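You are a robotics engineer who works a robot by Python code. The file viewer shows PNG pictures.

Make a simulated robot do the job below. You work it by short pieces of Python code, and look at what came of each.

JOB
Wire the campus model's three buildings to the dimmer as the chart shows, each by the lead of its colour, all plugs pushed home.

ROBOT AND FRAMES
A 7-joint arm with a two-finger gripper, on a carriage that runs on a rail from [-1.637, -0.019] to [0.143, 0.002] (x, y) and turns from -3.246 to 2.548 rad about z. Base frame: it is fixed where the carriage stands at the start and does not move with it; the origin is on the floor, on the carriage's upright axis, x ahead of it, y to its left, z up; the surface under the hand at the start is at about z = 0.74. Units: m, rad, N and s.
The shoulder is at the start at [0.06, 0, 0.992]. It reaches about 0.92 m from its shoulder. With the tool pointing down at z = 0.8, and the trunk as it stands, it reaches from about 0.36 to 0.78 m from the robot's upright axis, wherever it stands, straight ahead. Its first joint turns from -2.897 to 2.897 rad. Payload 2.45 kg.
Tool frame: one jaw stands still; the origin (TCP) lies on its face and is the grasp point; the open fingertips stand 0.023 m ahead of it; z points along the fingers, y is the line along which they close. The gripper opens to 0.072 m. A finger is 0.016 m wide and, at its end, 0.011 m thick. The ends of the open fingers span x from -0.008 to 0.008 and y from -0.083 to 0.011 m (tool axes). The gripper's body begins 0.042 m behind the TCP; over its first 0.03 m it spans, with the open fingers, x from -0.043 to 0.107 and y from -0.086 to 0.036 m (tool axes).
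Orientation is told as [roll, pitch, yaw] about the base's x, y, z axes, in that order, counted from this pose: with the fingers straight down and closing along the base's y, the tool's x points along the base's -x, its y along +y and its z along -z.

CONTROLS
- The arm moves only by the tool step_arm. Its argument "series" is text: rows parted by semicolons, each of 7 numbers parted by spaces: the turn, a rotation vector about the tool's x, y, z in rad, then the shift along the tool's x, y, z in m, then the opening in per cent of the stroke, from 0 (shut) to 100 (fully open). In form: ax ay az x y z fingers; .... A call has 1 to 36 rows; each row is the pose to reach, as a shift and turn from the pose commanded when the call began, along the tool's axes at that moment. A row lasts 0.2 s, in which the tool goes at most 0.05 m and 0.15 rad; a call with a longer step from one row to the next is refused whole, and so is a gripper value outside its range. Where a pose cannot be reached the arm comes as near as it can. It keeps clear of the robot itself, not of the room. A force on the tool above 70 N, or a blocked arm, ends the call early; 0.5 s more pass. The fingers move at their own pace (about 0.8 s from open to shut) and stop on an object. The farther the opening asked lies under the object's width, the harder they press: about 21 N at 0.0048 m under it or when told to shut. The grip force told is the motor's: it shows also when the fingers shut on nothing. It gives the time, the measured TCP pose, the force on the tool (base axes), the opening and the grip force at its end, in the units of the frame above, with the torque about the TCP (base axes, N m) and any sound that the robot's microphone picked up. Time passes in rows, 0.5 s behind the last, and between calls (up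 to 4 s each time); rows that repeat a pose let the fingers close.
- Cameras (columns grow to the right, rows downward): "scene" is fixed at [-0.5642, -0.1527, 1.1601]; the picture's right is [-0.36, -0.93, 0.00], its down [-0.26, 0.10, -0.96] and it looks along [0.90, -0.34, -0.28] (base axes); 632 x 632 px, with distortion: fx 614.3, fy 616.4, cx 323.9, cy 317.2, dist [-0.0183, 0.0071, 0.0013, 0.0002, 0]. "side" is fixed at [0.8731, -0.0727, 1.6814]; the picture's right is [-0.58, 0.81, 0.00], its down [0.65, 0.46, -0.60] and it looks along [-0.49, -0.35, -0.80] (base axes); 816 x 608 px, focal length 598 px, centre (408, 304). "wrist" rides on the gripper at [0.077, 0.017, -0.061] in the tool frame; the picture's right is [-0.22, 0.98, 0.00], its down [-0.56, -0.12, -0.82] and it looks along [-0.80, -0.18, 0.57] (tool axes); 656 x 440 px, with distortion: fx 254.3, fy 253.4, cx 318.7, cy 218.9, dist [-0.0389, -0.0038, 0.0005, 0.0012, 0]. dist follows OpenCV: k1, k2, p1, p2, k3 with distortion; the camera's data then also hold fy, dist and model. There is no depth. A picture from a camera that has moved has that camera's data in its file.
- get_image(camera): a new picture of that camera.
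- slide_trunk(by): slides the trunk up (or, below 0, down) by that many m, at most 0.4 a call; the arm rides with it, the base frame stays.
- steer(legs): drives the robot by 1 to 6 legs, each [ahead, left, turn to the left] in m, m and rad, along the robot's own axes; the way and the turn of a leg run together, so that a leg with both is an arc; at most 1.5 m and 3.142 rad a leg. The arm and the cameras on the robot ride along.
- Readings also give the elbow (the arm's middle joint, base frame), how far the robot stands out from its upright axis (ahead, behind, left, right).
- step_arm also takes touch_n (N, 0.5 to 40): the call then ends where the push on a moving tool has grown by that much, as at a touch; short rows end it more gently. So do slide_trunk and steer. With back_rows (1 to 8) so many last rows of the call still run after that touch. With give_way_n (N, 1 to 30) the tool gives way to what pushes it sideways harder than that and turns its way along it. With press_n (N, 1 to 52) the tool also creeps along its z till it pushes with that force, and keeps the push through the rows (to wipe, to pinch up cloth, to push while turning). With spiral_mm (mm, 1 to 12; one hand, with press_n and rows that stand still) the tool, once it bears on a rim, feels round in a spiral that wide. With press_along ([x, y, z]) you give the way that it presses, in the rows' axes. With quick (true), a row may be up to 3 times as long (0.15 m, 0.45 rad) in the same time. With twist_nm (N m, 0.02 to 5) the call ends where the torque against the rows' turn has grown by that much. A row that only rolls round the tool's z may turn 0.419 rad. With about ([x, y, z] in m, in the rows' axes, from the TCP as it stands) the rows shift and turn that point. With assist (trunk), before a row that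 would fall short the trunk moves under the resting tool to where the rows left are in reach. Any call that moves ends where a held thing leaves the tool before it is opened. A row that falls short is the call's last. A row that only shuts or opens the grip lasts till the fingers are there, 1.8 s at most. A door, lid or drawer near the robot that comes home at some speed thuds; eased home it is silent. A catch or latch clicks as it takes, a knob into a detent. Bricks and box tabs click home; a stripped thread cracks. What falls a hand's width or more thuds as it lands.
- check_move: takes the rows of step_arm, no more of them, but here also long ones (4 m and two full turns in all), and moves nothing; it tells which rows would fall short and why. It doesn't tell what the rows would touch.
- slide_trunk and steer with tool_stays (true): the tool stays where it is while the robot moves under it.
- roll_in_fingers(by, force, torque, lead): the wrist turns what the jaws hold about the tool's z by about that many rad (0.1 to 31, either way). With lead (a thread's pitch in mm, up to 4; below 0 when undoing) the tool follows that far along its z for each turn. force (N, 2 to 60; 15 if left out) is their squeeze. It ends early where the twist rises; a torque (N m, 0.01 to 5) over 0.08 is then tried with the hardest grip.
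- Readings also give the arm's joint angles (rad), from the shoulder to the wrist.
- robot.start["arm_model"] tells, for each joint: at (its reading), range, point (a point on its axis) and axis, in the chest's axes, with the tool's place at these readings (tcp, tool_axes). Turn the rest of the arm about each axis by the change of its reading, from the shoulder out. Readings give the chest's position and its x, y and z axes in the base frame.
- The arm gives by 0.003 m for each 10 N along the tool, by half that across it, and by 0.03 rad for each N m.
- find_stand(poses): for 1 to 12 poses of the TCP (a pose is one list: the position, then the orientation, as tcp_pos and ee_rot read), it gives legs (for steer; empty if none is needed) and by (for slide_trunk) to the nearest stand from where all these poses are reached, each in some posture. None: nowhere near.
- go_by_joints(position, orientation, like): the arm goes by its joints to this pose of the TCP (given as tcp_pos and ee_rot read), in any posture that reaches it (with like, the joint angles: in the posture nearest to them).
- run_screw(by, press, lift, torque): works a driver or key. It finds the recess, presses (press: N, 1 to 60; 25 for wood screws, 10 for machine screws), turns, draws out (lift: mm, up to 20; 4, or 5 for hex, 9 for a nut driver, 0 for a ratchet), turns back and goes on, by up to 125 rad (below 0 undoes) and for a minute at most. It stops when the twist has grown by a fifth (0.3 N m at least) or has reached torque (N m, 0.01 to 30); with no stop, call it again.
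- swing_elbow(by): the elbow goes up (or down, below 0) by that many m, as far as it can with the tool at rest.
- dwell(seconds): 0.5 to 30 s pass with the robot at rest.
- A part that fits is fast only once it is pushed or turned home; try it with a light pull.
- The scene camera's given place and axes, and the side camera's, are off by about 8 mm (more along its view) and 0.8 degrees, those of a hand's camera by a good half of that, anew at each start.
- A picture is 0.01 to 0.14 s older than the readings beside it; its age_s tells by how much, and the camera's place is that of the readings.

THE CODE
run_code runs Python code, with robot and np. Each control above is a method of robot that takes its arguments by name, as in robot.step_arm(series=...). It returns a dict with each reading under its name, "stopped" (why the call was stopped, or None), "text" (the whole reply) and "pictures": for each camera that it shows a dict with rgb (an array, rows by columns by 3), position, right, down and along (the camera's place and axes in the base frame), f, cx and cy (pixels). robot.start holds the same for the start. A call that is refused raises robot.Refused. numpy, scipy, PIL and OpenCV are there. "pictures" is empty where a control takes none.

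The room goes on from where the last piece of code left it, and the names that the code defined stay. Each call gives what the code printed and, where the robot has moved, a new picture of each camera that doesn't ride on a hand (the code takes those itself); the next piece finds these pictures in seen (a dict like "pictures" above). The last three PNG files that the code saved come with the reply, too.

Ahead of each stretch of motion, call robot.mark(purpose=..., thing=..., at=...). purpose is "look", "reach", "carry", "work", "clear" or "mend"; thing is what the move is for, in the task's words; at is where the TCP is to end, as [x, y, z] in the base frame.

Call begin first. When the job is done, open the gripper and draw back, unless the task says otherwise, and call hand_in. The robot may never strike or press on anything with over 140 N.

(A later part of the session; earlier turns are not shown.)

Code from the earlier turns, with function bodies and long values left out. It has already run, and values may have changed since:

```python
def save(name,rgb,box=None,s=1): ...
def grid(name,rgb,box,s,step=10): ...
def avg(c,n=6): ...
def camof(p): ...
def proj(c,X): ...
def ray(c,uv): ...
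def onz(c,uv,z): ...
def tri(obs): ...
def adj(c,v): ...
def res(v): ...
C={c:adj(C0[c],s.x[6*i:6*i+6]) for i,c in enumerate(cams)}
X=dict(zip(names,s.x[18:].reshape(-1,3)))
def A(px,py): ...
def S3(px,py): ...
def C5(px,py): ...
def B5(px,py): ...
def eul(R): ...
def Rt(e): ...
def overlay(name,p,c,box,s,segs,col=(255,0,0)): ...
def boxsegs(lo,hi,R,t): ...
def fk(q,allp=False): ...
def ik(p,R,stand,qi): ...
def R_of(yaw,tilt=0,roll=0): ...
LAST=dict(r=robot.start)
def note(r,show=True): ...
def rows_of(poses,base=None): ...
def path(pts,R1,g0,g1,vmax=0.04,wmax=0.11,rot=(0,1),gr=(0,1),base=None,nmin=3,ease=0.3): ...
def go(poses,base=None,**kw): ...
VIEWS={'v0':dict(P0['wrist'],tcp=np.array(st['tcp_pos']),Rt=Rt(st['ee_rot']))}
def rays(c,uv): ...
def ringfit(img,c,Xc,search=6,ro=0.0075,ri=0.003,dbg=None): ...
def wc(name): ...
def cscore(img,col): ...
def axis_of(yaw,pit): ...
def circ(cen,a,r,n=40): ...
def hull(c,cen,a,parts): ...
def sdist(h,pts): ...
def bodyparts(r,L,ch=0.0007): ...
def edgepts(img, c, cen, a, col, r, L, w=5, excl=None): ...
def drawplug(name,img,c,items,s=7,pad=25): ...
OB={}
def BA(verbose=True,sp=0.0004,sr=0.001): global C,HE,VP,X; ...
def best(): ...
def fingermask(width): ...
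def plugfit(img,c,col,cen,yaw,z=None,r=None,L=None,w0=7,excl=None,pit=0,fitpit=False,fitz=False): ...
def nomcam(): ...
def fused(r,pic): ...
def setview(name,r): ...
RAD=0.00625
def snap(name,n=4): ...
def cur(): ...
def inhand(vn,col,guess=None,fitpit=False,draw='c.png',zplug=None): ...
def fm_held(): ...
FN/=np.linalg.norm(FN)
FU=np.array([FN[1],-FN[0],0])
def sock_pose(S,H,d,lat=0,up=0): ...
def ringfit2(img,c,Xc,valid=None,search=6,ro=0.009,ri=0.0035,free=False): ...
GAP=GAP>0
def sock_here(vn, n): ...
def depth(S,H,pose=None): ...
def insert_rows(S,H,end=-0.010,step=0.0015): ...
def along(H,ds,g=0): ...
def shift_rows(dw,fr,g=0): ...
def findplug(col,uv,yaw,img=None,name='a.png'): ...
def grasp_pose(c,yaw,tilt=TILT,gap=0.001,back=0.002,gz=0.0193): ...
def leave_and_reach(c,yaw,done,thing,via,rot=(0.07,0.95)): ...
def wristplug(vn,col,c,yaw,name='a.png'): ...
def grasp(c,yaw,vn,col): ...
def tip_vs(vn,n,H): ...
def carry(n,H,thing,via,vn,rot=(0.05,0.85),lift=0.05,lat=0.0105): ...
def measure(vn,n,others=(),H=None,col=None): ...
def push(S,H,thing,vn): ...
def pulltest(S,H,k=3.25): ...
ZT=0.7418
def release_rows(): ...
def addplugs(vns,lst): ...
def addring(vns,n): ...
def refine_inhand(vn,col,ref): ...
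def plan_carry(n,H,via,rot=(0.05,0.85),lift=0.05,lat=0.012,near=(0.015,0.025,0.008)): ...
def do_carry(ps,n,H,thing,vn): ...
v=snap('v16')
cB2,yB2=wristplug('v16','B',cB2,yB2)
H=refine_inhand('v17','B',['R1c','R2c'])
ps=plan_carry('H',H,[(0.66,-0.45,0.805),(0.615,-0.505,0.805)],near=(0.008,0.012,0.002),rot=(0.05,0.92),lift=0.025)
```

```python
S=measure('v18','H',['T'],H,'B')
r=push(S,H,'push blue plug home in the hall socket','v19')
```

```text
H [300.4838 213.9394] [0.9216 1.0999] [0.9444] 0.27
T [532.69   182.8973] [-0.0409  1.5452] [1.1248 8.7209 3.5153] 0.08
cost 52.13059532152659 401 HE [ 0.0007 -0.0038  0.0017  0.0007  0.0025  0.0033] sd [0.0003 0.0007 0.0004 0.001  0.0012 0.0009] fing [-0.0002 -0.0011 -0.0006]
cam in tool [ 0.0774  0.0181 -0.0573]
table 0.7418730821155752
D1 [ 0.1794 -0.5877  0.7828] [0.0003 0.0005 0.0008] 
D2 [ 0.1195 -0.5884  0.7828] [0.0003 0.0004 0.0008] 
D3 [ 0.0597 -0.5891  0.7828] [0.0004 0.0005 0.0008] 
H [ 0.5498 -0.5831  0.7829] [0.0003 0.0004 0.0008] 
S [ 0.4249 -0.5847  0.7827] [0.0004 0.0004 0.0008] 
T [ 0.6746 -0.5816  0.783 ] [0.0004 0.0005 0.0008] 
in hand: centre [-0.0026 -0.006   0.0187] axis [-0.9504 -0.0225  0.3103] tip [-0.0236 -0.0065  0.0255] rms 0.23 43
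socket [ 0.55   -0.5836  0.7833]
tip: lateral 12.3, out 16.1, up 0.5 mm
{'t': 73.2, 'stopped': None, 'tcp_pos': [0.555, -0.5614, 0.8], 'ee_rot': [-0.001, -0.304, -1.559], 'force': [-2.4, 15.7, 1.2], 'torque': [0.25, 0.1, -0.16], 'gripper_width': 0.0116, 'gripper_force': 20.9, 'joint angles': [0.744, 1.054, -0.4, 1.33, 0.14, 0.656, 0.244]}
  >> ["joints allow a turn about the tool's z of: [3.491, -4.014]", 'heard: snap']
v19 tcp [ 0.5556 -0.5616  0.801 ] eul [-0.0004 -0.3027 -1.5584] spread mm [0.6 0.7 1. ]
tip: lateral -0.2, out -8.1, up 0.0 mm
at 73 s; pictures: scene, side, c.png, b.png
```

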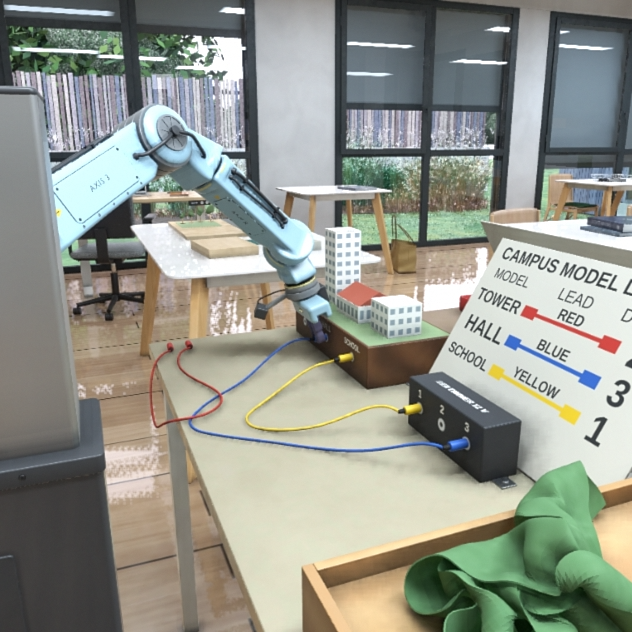

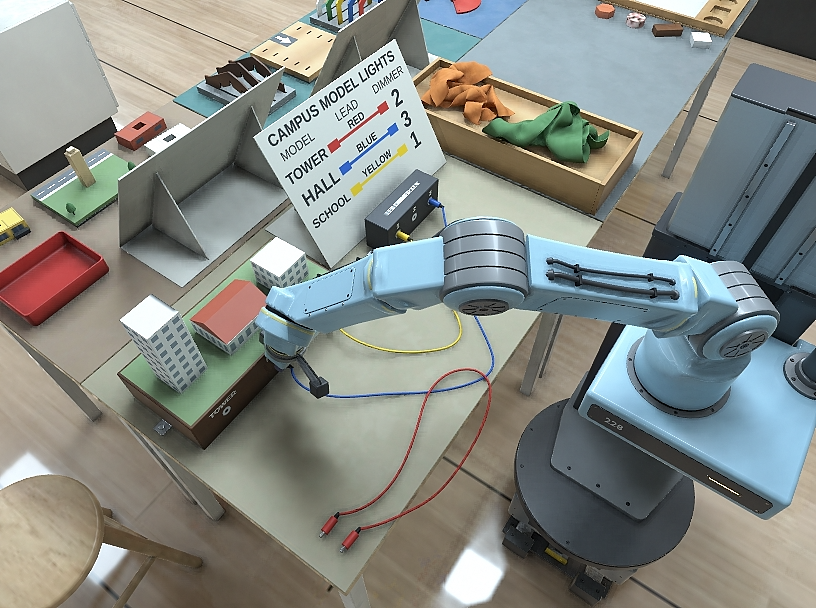

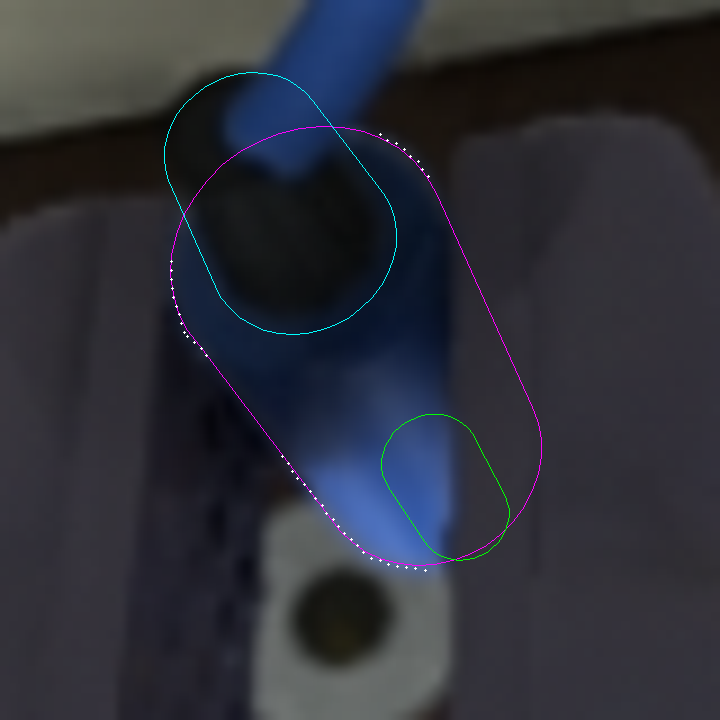

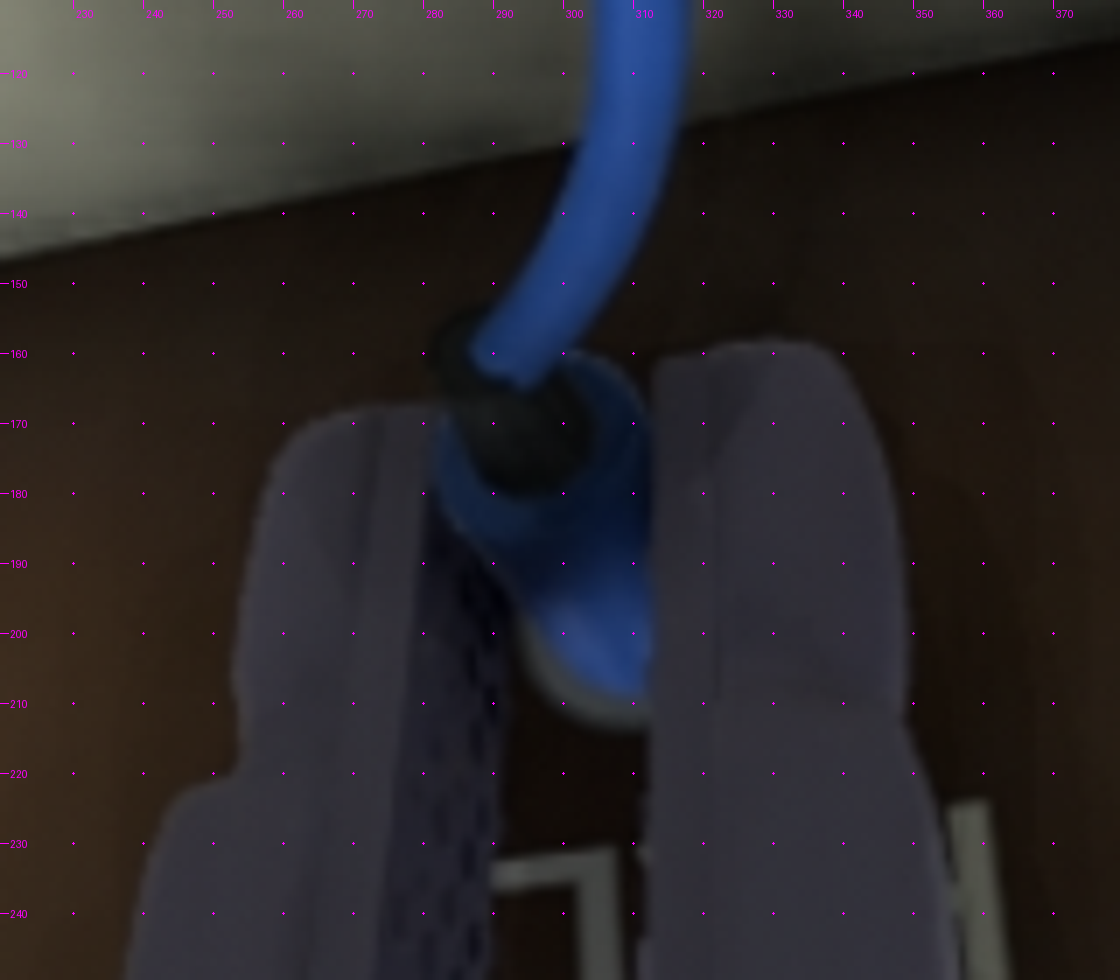

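```python
r=pulltest(S,H,k=2.55)
sd=avg('side')['rgb']
cR1,yR1=findplug('R',(328.5,524.3),0.03,sd)
grid('b.png',sd,(280,320,540,570),4)
```

```text
{'t': 74.3, 'stopped': None, 'tcp_pos': [0.5546, -0.561, 0.7996], 'ee_rot': [0.004, -0.317, -1.551], 'force': [3.4, -2.1, -0.8], 'torque': [0.05, -0.06, 0.11], 'gripper_width': 0.0116, 'gripper_force': 21.3, 'joint angles': [0.742, 1.045, -0.396, 1.353, 0.148, 0.618, 0.246]}
  >> ['mean force: [3.77, -1.92, -1.04]', "joints allow a turn about the tool's z of: [3.491, -4.014]"]
tip: lateral -0.1, out -7.8, up 0.1 mm
plug [ 0.7119 -0.3315  0.748 ] yaw 0.1 rms 0.19 42
at 74 s; pictures: scene, side, a.png, b.png
```

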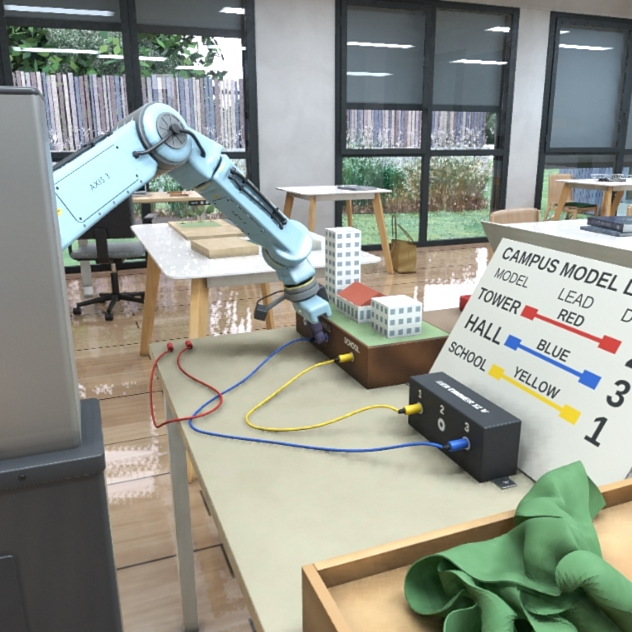

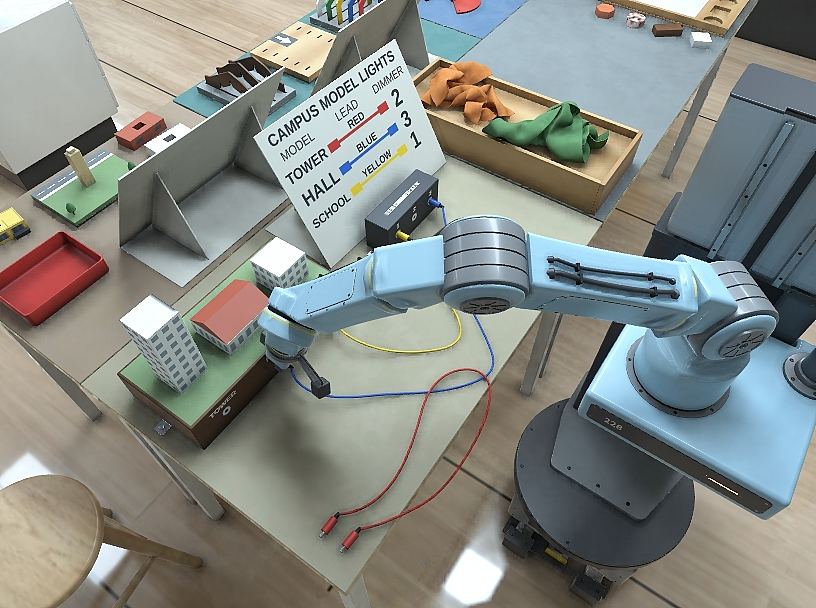

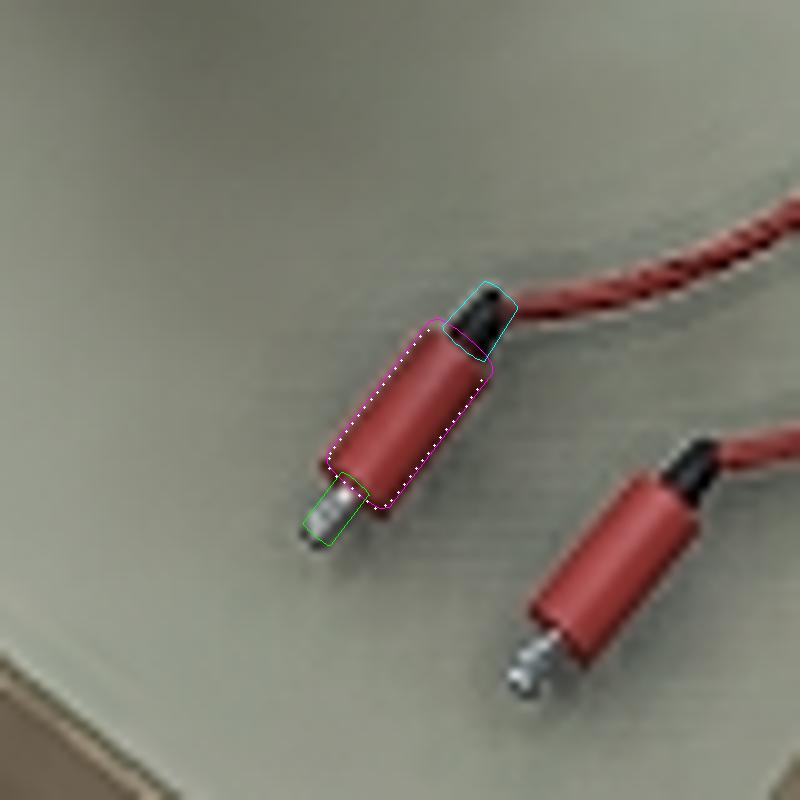

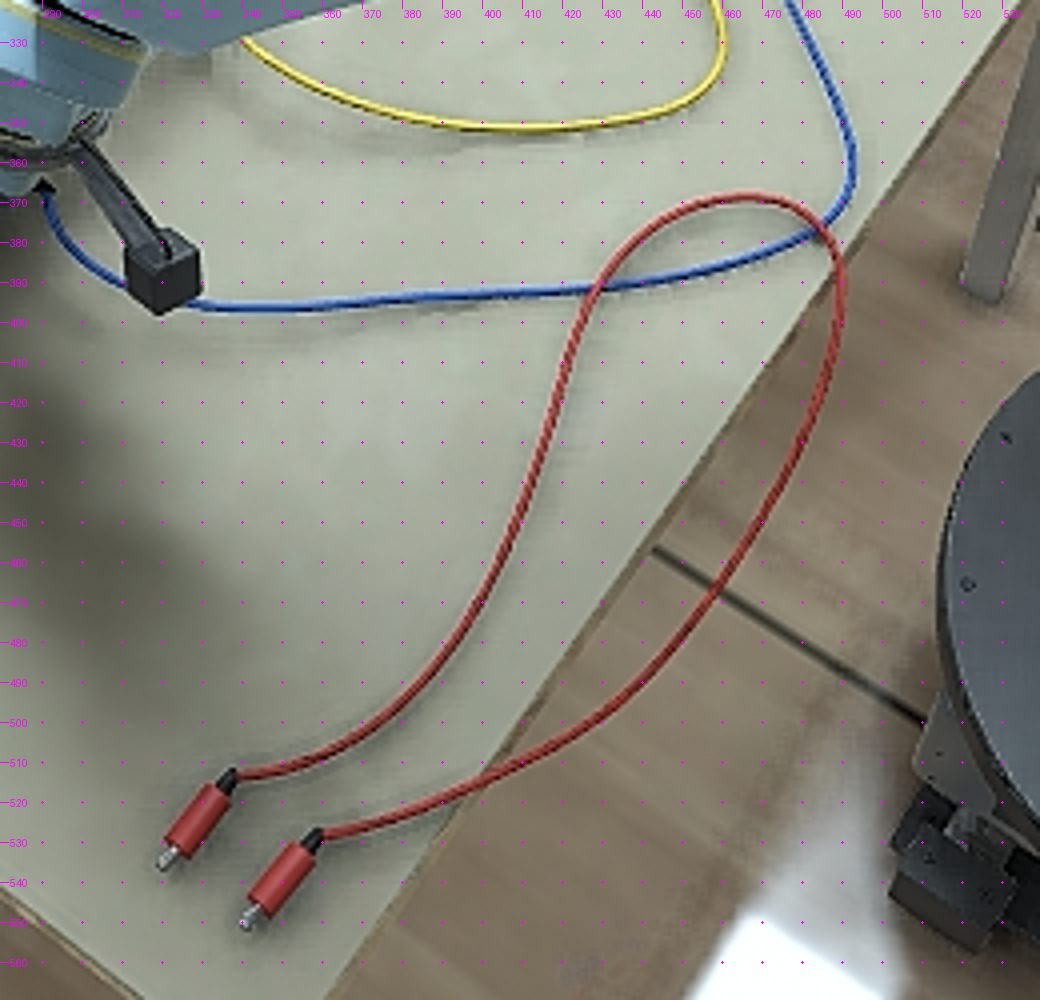

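```python
def release_rows():
    p,R=cur(); F=np.array(LAST['r']['force']); b=FN*min(0,F@FN)/2.8*1e-3+FU*max(0,F@FU)/2.8*1e-3
    rel=[(p+b+FU*0.0005,R,30),(p+b+FU*0.0025,R,36)]
    return rel,(rel[-1][0],R)
cR1=np.array([0.713,-0.3315,ZT+RAD]); yR1=np.radians(0.5)
leave_and_reach(cR1,yR1,'blue plug in the hall socket','red lead, first plug',[(0.61,-0.46,0.86)],rot=(0.08,0.98))
v=snap('v20'); save('b.png',v['rgb'],s=2)
cR1,yR1=wristplug('v20','R',cR1,yR1)
grid('c.png',avg('scene')['rgb'],(280,300,390,390),9)
```

```text
{'t': 75.1, 'stopped': None, 'tcp_pos': [0.5582, -0.5599, 0.7994], 'ee_rot': [-0.003, -0.313, -1.557], 'force': [-0.6, -0.5, 1.2], 'torque': [0.02, -0.04, 0.02], 'gripper_width': 0.0258, 'gripper_force': 0.0, 'joint angles': [0.73, 1.056, -0.408, 1.335, 0.14, 0.642, 0.26]}
  >> ["joints allow a turn about the tool's z of: [3.491, -4.014]"]
20 every row is in reach
{'t': 79.4, 'stopped': None, 'tcp_pos': [0.6971, -0.324, 0.8026], 'ee_rot': [-0.002, -0.317, 0.01], 'force': [-0.3, 0.5, -0.9], 'torque': [-0.04, -0.01, -0.02], 'gripper_width': 0.0258, 'gripper_force': 0.2, 'joint angles': [0.824, 0.899, 0.288, 1.67, -0.182, 0.394, -0.705]}
  >> ["joints allow a turn about the tool's z of: [5.061, -2.967]"]
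[ 0.6962 -0.3215  0.8006]
v20 tcp [ 0.6971 -0.3233  0.8023] eul [-0.0019 -0.3177  0.0108] spread mm [0.8 0.7 0.3]
free size [ 0.7125 -0.3317  0.748 ] -0.1 [0.0062 0.0261] 0.12
at 79 s; pictures: scene, side, b.png, a.png, c.png
```

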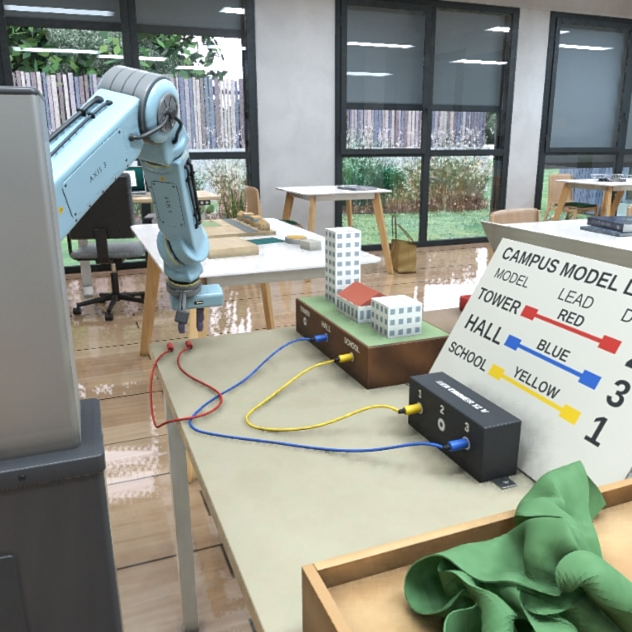

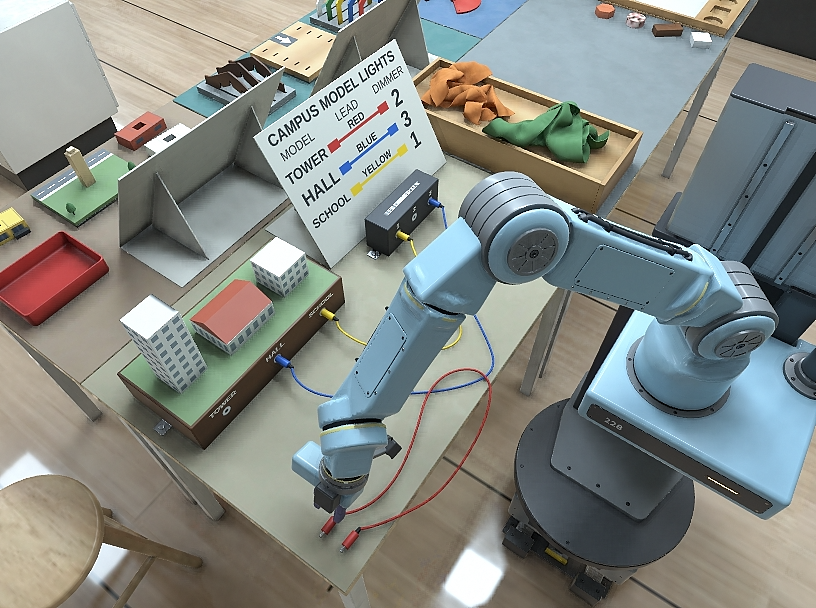

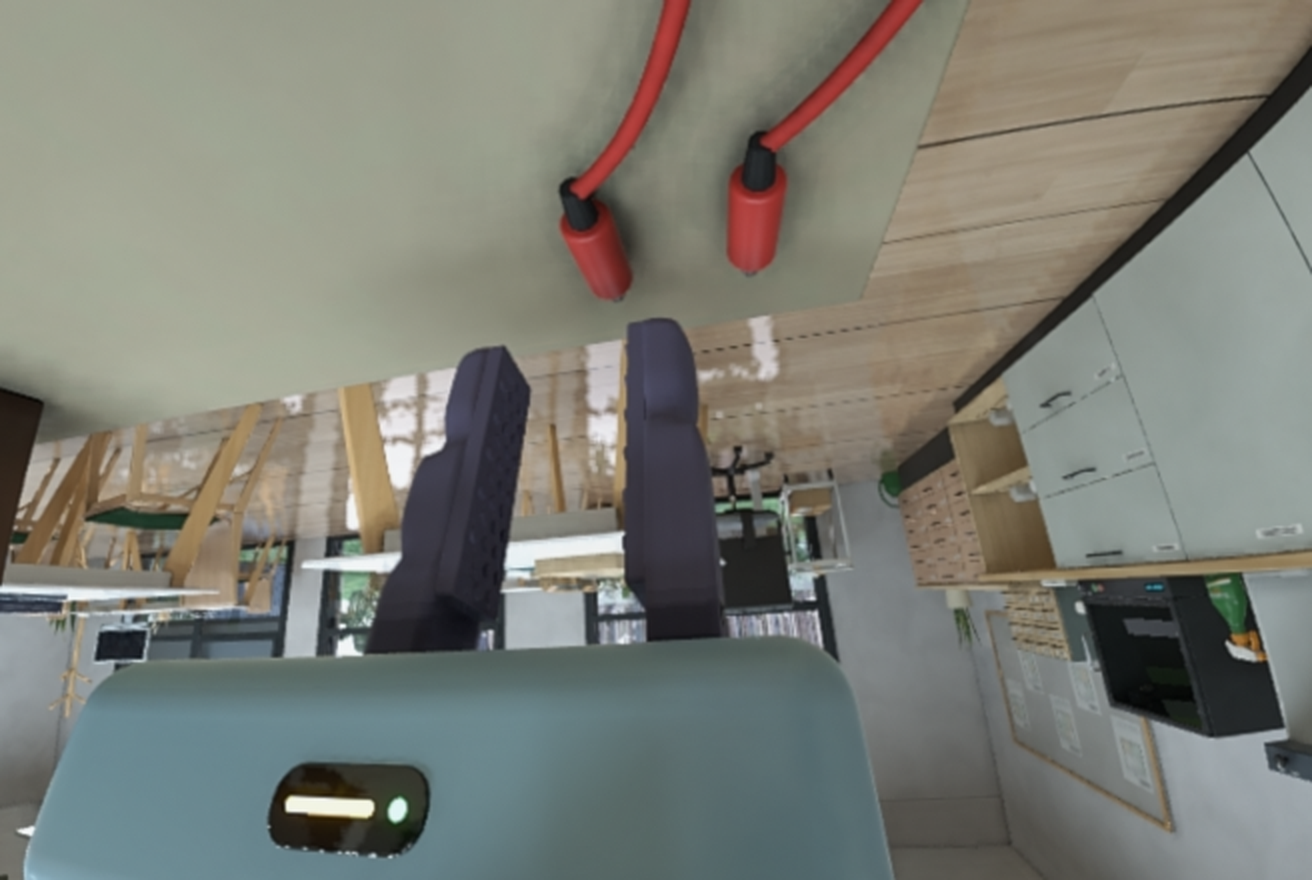

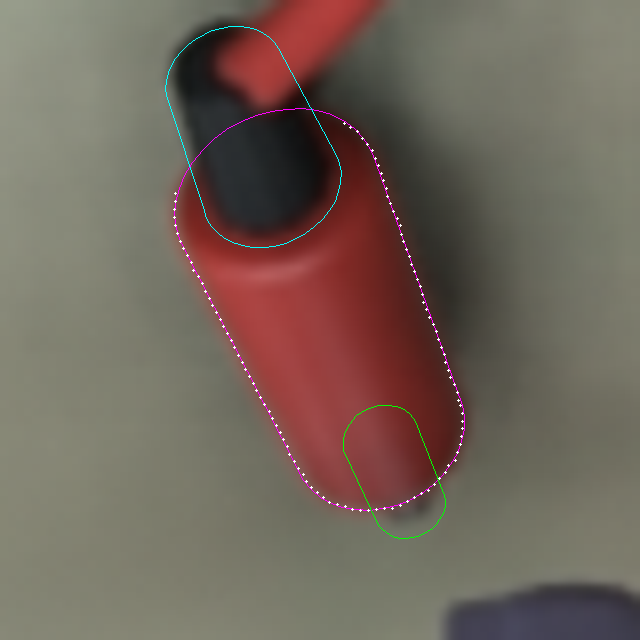

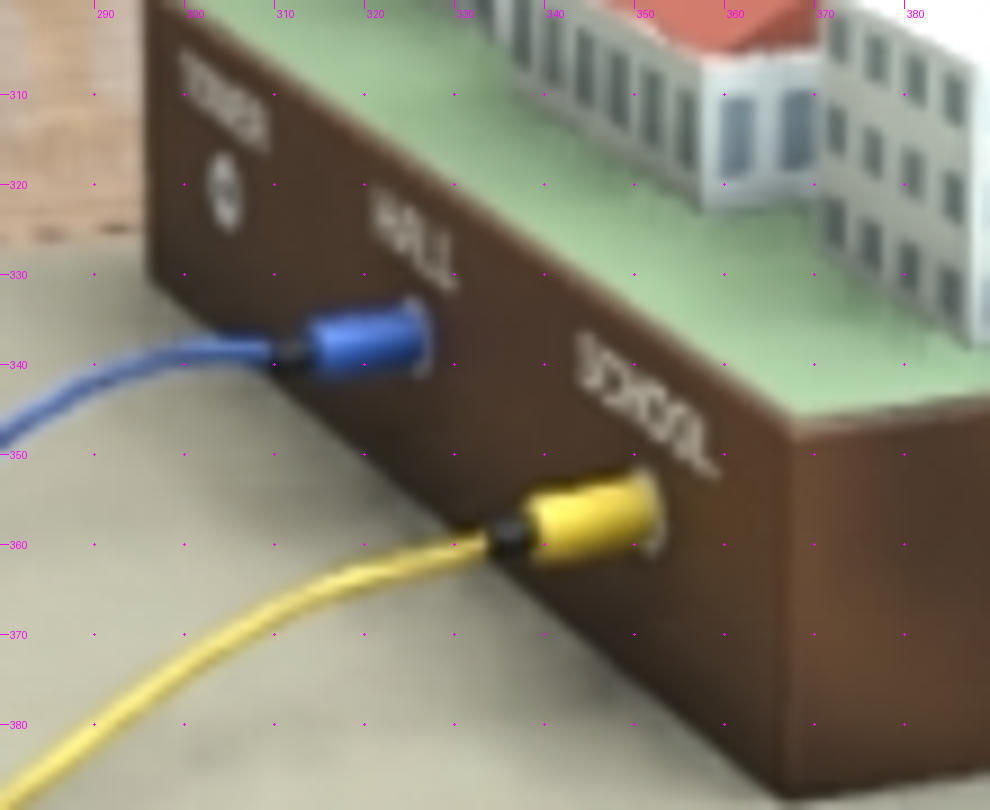

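```python
H=grasp(cR1,yR1,'v21','R')
addplugs(['v20','v21'],[('R2d',X['R2c'],-0.03)])
BA(verbose=False,sp=0.0006,sr=0.0008)
H=refine_inhand('v21','R',['R2d'])
print([onz(C['side'],u,z) for u,z in [((443,206),0.783),((446,225),0.78),((450,250),0.765),((455,275),0.752)]])
ps=plan_carry('D2',H,[(0.66,-0.46,0.88),(0.47,-0.535,0.96),(0.27,-0.54,0.95),(0.15,-0.535,0.87)],near=(0.002,0.006,0.02),rot=(0.04,0.6),lift=0.04)
```

```text
{'t': 82.0, 'stopped': None, 'tcp_pos': [0.7029, -0.3234, 0.7647], 'ee_rot': [0.0, -0.317, 0.0], 'force': [-0.1, -0.4, -0.5], 'torque': [0.01, -0.01, 0.01], 'gripper_width': 0.0114, 'gripper_force': 21.2, 'joint angles': [0.805, 0.976, 0.269, 1.639, -0.173, 0.339, -0.682]}
  >> ['mean force: [-0.1, -0.31, 0.39]', "joints allow a turn about the tool's z of: [4.887, -2.967]"]
aim [ 0.7038 -0.3253  0.7656]
v21 tcp [ 0.7031 -0.324   0.7649] eul [-0.0002 -0.3168  0.0009] spread mm [0.2 0.6 0.3]
in hand: centre [-0.003  -0.0057  0.0188] axis [-0.9502  0.0047  0.3115] tip [-0.0239 -0.0056  0.0256] rms 0.18 48
axis y 0.004702231881867084
R2d v20 [ 0.7111 -0.2923  0.748 ] -2.8 [0.0062 0.026 ] 0.08
R2d v21 [ 0.7103 -0.2925  0.748 ] -2.6 [0.0062 0.0258] 0.14
cost 48.82778754060261 418 HE [ 0.0007 -0.0038  0.0018  0.0008  0.0025  0.0033] sd [0.0003 0.0007 0.0004 0.0011 0.0012 0.001 ] fing [-0.0002 -0.0011 -0.0007]
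cam in tool [ 0.0774  0.018  -0.0573]
table 0.7418834123075525
D1 [ 0.1794 -0.5877  0.7828] [0.0004 0.0005 0.0008] 
D2 [ 0.1195 -0.5885  0.7828] [0.0004 0.0005 0.0008] 
D3 [ 0.0596 -0.5892  0.7828] [0.0005 0.0005 0.0008] 
H [ 0.5498 -0.5832  0.7828] [0.0004 0.0005 0.0008] 
S [ 0.4249 -0.5847  0.7827] [0.0004 0.0005 0.0008] 
T [ 0.6746 -0.5816  0.783 ] [0.0004 0.0006 0.0008] 
dz 0.00023757639328991775 plug z 0.748316610123572
in hand: centre [-0.0031 -0.0057  0.0187] axis [-0.9502  0.0052  0.3115] tip [-0.024  -0.0056  0.0256] rms 0.17 48
[array([ 0.0575, -0.5556,  0.783 ]), array([ 0.0991, -0.5205,  0.78  ]), array([ 0.1419, -0.4817,  0.765 ]), array([ 0.1831, -0.442 ,  0.752 ])]
34 every row is in reach
[ 0.703  -0.3241  0.7667] 0.0 [ 0.8   0.98  0.27  1.64 -0.17  0.35 -0.68]
[ 0.7028 -0.3248  0.7721] 0.0 [ 0.81  0.97  0.27  1.64 -0.18  0.36 -0.69]
[ 0.7019 -0.3274  0.7807] 0.0 [ 0.81  0.95  0.28  1.64 -0.18  0.37 -0.7 ]
[ 0.6998 -0.3334  0.7917] 0.0 [ 0.83  0.93  0.28  1.63 -0.19  0.4  -0.71]
[ 0.6959 -0.3434  0.804 ] -0.03 [ 0.84  0.91  0.28  1.62 -0.18  0.43 -0.71]
[ 0.69   -0.3572  0.8171] -0.07 [ 0.86  0.89  0.27  1.61 -0.18  0.46 -0.7 ]
[ 0.6818 -0.3744  0.8309] -0.14 [ 0.87  0.87  0.25  1.6  -0.17  0.49 -0.68]
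[ 0.6708 -0.3947  0.8453] -0.22 [ 0.89  0.85  0.22  1.59 -0.15  0.51 -0.65]
[ 0.6562 -0.4173  0.8603] -0.34 [ 0.9   0.82  0.18  1.58 -0.13  0.54 -0.59]
[ 0.6391 -0.4385  0.8746] -0.46 [ 0.9   0.8   0.13  1.57 -0.11  0.56 -0.53]
[ 0.6191 -0.4576  0.8883] -0.59 [ 0.9   0.77  0.08  1.57 -0.09  0.58 -0.46]
[ 0.5967 -0.4742  0.9013] -0.72 [ 0.9   0.74  0.02  1.58 -0.08  0.59 -0.38]
[ 0.5721 -0.4885  0.9132] -0.86 [ 0.9   0.71 -0.04  1.59 -0.06  0.61 -0.29]
[ 0.5458 -0.5005  0.9239] -0.99 [ 0.89  0.69 -0.11  1.61 -0.05  0.62 -0.21]
[ 0.5182 -0.5105  0.9331] -1.12 [ 0.89  0.67 -0.17  1.63 -0.04  0.63 -0.14]
[ 0.4894 -0.5186  0.9407] -1.24 [ 0.89  0.65 -0.22  1.65 -0.03  0.64 -0.07]
[ 0.4598 -0.525   0.9464] -1.35 [ 0.9   0.63 -0.27  1.67 -0.02  0.64 -0.02]
[ 0.4297 -0.53    0.9502] -1.45 [ 0.92  0.61 -0.31  1.7  -0.01  0.64  0.02]
[ 0.3991 -0.5336  0.9519] -1.52 [ 0.94  0.6  -0.34  1.73  0.    0.63  0.04]
[ 0.3684 -0.536   0.9515] -1.56 [ 0.99  0.58 -0.34  1.76  0.02  0.61  0.01]
[ 0.3377 -0.5375  0.949 ] -1.56 [ 1.06  0.57 -0.31  1.79  0.03  0.58 -0.04]
[ 0.3073 -0.5382  0.9441] -1.56 [ 1.14  0.56 -0.29  1.82  0.05  0.55 -0.1 ]
[ 0.2774 -0.5383  0.9366] -1.56 [ 1.22  0.55 -0.25  1.85  0.08  0.51 -0.16]
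[ 0.2485 -0.5381  0.9262] -1.56 [ 1.31  0.56 -0.22  1.88  0.1   0.47 -0.22]
[ 0.2208 -0.5376  0.9127] -1.56 [ 1.4   0.57 -0.17  1.9   0.13  0.43 -0.28]
[ 0.1949 -0.5369  0.896 ] -1.56 [ 1.48  0.6  -0.13  1.91  0.15  0.38 -0.33]
[ 0.1742 -0.5362  0.8784] -1.56 [ 1.56  0.63 -0.09  1.92  0.16  0.33 -0.37]
[ 0.1588 -0.5357  0.8606] -1.56 [ 1.61  0.66 -0.05  1.93  0.18  0.28 -0.39]
[ 0.1484 -0.5358  0.8436] -1.56 [ 1.66  0.7  -0.02  1.93  0.19  0.24 -0.41]
[ 0.1422 -0.5366  0.8286] -1.56 [ 1.68  0.73 -0.01  1.92  0.19  0.21 -0.41]
[ 0.139  -0.538   0.8164] -1.56 [ 1.7   0.76  0.    1.92  0.2   0.18 -0.41]
[ 0.1375 -0.5397  0.8076] -1.56 [ 1.7   0.78  0.01  1.91  0.2   0.17 -0.41]
[ 0.1368 -0.541   0.8024] -1.56 [ 1.71  0.79  0.01  1.9   0.2   0.16 -0.41]
[ 0.1366 -0.5415  0.8006] -1.56 [ 1.71  0.8   0.01  1.9   0.2   0.16 -0.41]
at 82 s; pictures: scene, side, c.png
```

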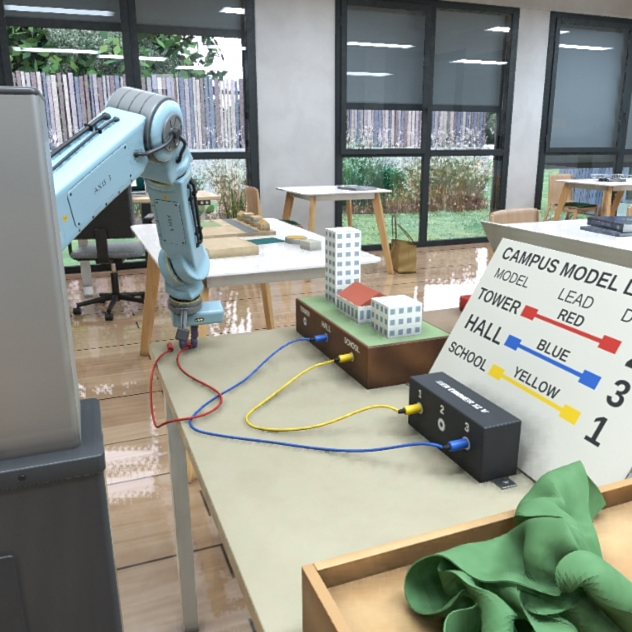

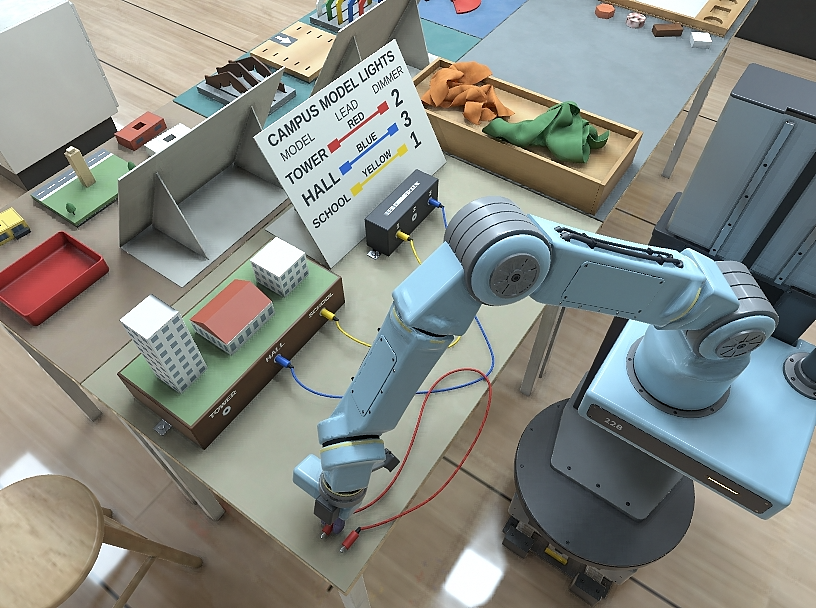

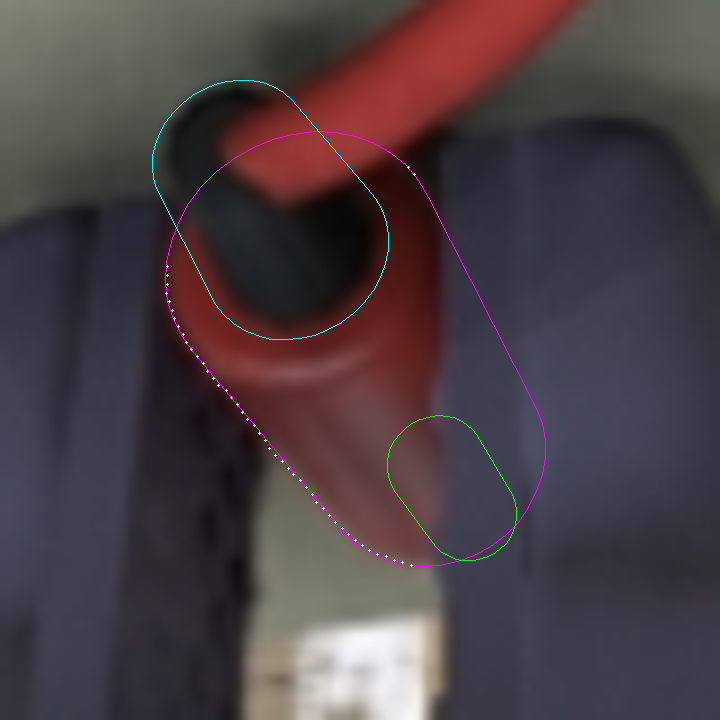

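```python
import io,contextlib
with contextlib.redirect_stdout(io.StringIO()):
    ps=plan_carry('D2',H,[(0.66,-0.46,0.87),(0.47,-0.535,0.95),(0.27,-0.54,0.94),(0.15,-0.535,0.87)],near=(0.002,0.006,0.02),rot=(0.04,0.8),lift=0.04)
print(len(ps))
do_carry(ps,'D2',H,'red plug to dimmer socket 2','v22')
```

```text
25
{'t': 87.4, 'stopped': None, 'tcp_pos': [0.135, -0.5383, 0.8011], 'ee_rot': [-0.003, -0.316, -1.56], 'force': [-0.2, 0.2, 0.0], 'torque': [-0.02, -0.02, -0.01], 'gripper_width': 0.0114, 'gripper_force': 20.7, 'joint angles': [1.709, 0.789, 0.012, 1.911, 0.22, 0.152, -0.429]}
  >> ["joints allow a turn about the tool's z of: [4.538, -3.84]"]
aim [ 0.1366 -0.5415  0.8006]
v22 tcp [ 0.1354 -0.5393  0.8016] eul [-0.0025 -0.3159 -1.5585] spread mm [0.4 1.3 0.9]
at 87 s; pictures: scene, side, a.png, b.png
```

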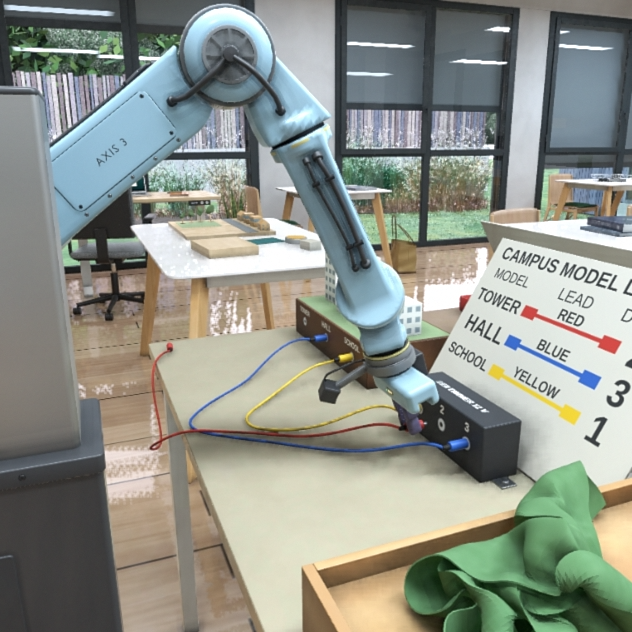

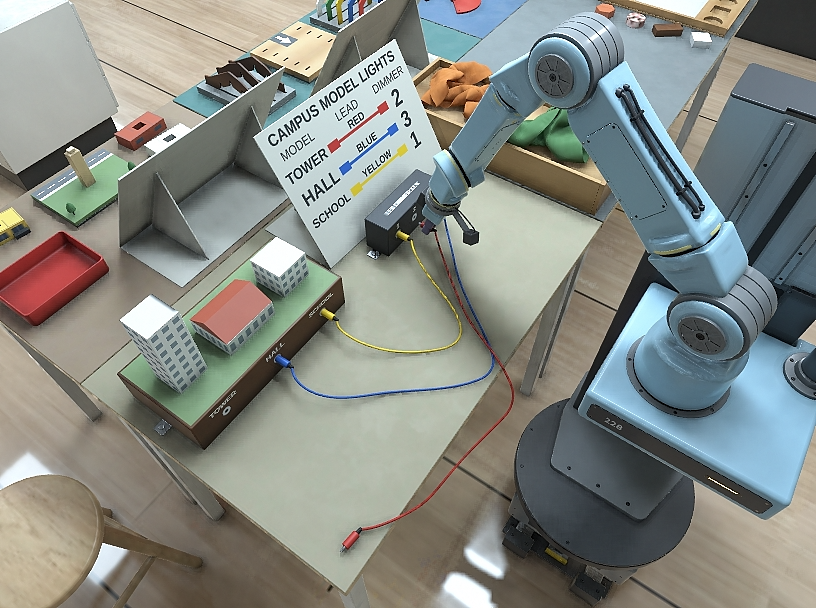

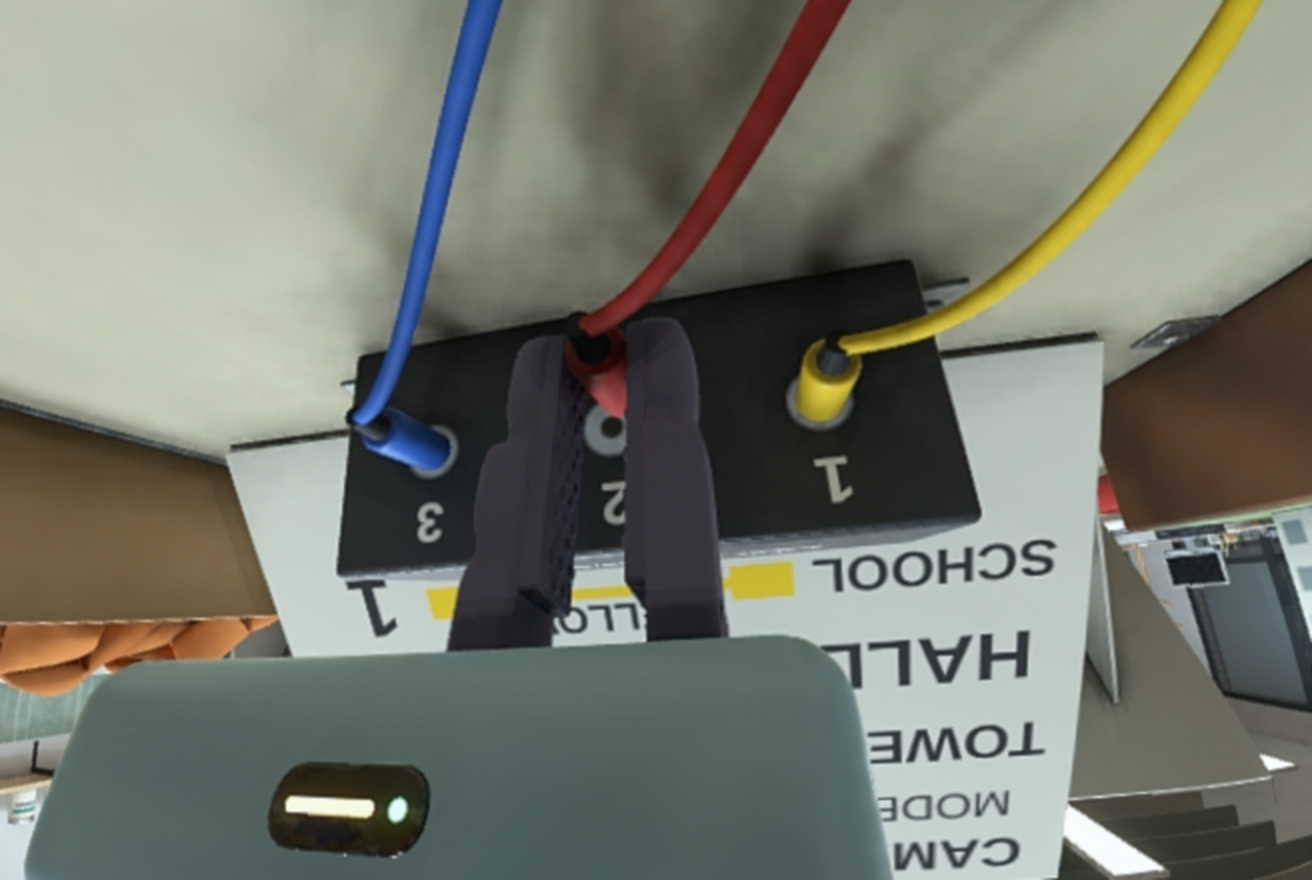

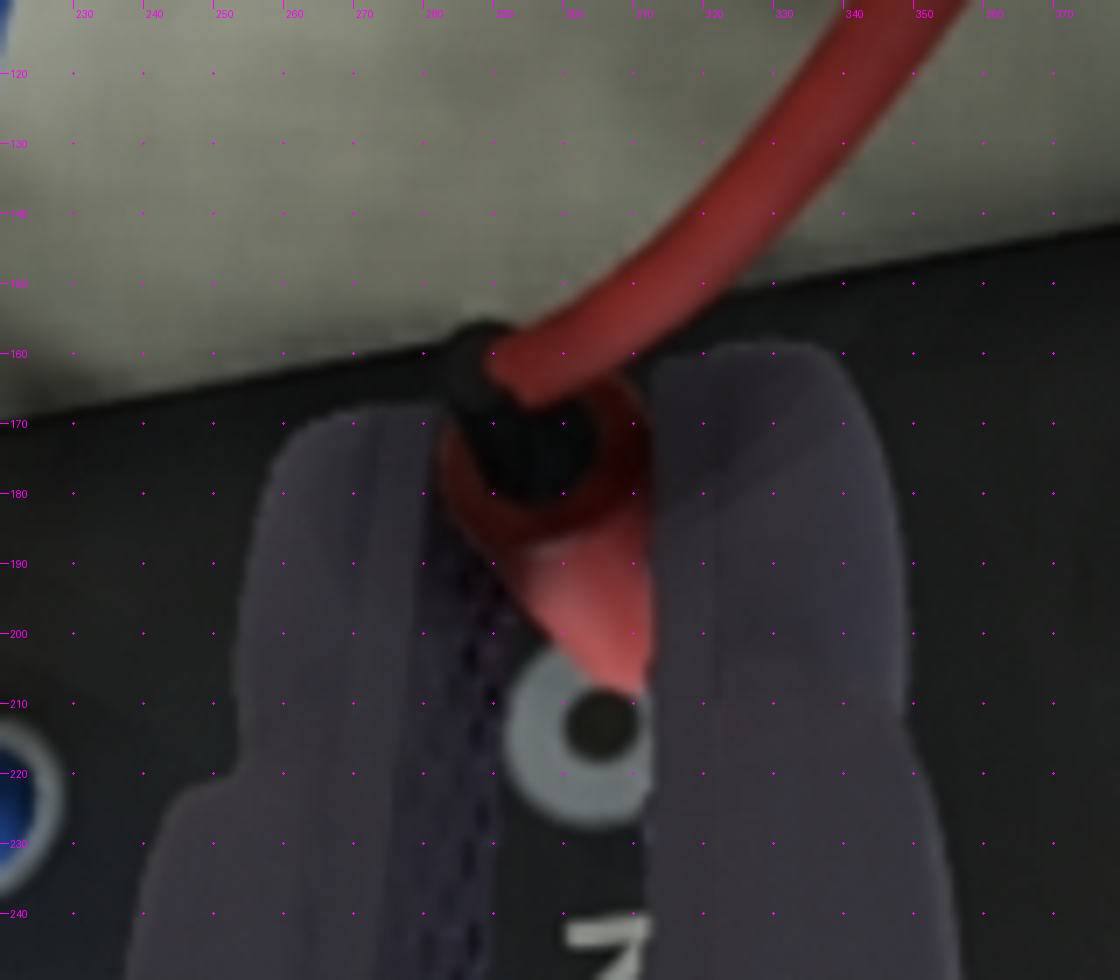

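```python
def measure(vn,n,others=(),H=None,col=None):
    v=VIEWS[vn]
    for k in (n,)+tuple(others):
        uv,par,e=ringfit2(v['rgb'],wc(vn),X[k],valid=GAP if k==n else None,free=k!=n); print(k,uv,uv-proj(wc(vn),X[k])[0],par,round(e,2)); assert e<0.36; OB[k,vn]=(uv,0.35 if k==n else 0.25)
    BA(verbose=False,sp=0.0005,sr=0.0008)
    inhand(vn,col,guess=H)
    S=sock_here(vn,n); print('socket',S); depth(S,H); return S
S=measure('v22','D2',[],H,'R')
assert np.linalg.norm(S-X['D2'])<0.002
r=push(S,H,'push red plug home in dimmer socket 2','v23')
```

```text
D2 [305.7408 212.9094] [1.1012 0.4188] [0.9877] 0.11
cost 53.119085068688726 426 HE [ 0.0007 -0.0038  0.0017  0.0008  0.0025  0.0032] sd [0.0003 0.0007 0.0004 0.001  0.0011 0.0009] fing [-0.0002 -0.0011 -0.0006]
cam in tool [ 0.0774  0.018  -0.0573]
table 0.7419011117528956
D1 [ 0.1795 -0.5877  0.7829] [0.0003 0.0005 0.0008] 
D2 [ 0.1196 -0.5884  0.7829] [0.0003 0.0004 0.0008] 
D3 [ 0.0598 -0.5891  0.7828] [0.0004 0.0005 0.0008] 
H [ 0.5499 -0.5831  0.7829] [0.0003 0.0004 0.0008] 
S [ 0.4249 -0.5847  0.7828] [0.0004 0.0004 0.0008] 
T [ 0.6746 -0.5816  0.783 ] [0.0004 0.0005 0.0008] 
in hand: centre [-0.0031 -0.0056  0.0187] axis [-0.9502  0.0027  0.3115] tip [-0.024  -0.0056  0.0256] rms 0.19 47
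socket [ 0.1201 -0.5886  0.7831]
tip: lateral 10.2, out 18.3, up 1.7 mm
{'t': 90.5, 'stopped': None, 'tcp_pos': [0.1252, -0.5658, 0.8016], 'ee_rot': [0.002, -0.301, -1.565], 'force': [1.4, 16.5, 1.4], 'torque': [0.31, -0.03, -0.04], 'gripper_width': 0.0114, 'gripper_force': 21.0, 'joint angles': [1.7, 0.834, -0.016, 1.792, 0.185, 0.262, -0.447]}
  >> ["joints allow a turn about the tool's z of: [4.538, -3.665]", 'heard: snap']
v23 tcp [ 0.1252 -0.5655  0.8009] eul [ 0.0013 -0.3005 -1.5629] spread mm [0.1 0.7 1.1]
tip: lateral -0.4, out -7.4, up 0.2 mm
at 91 s; pictures: scene, side, c.png, b.png
```

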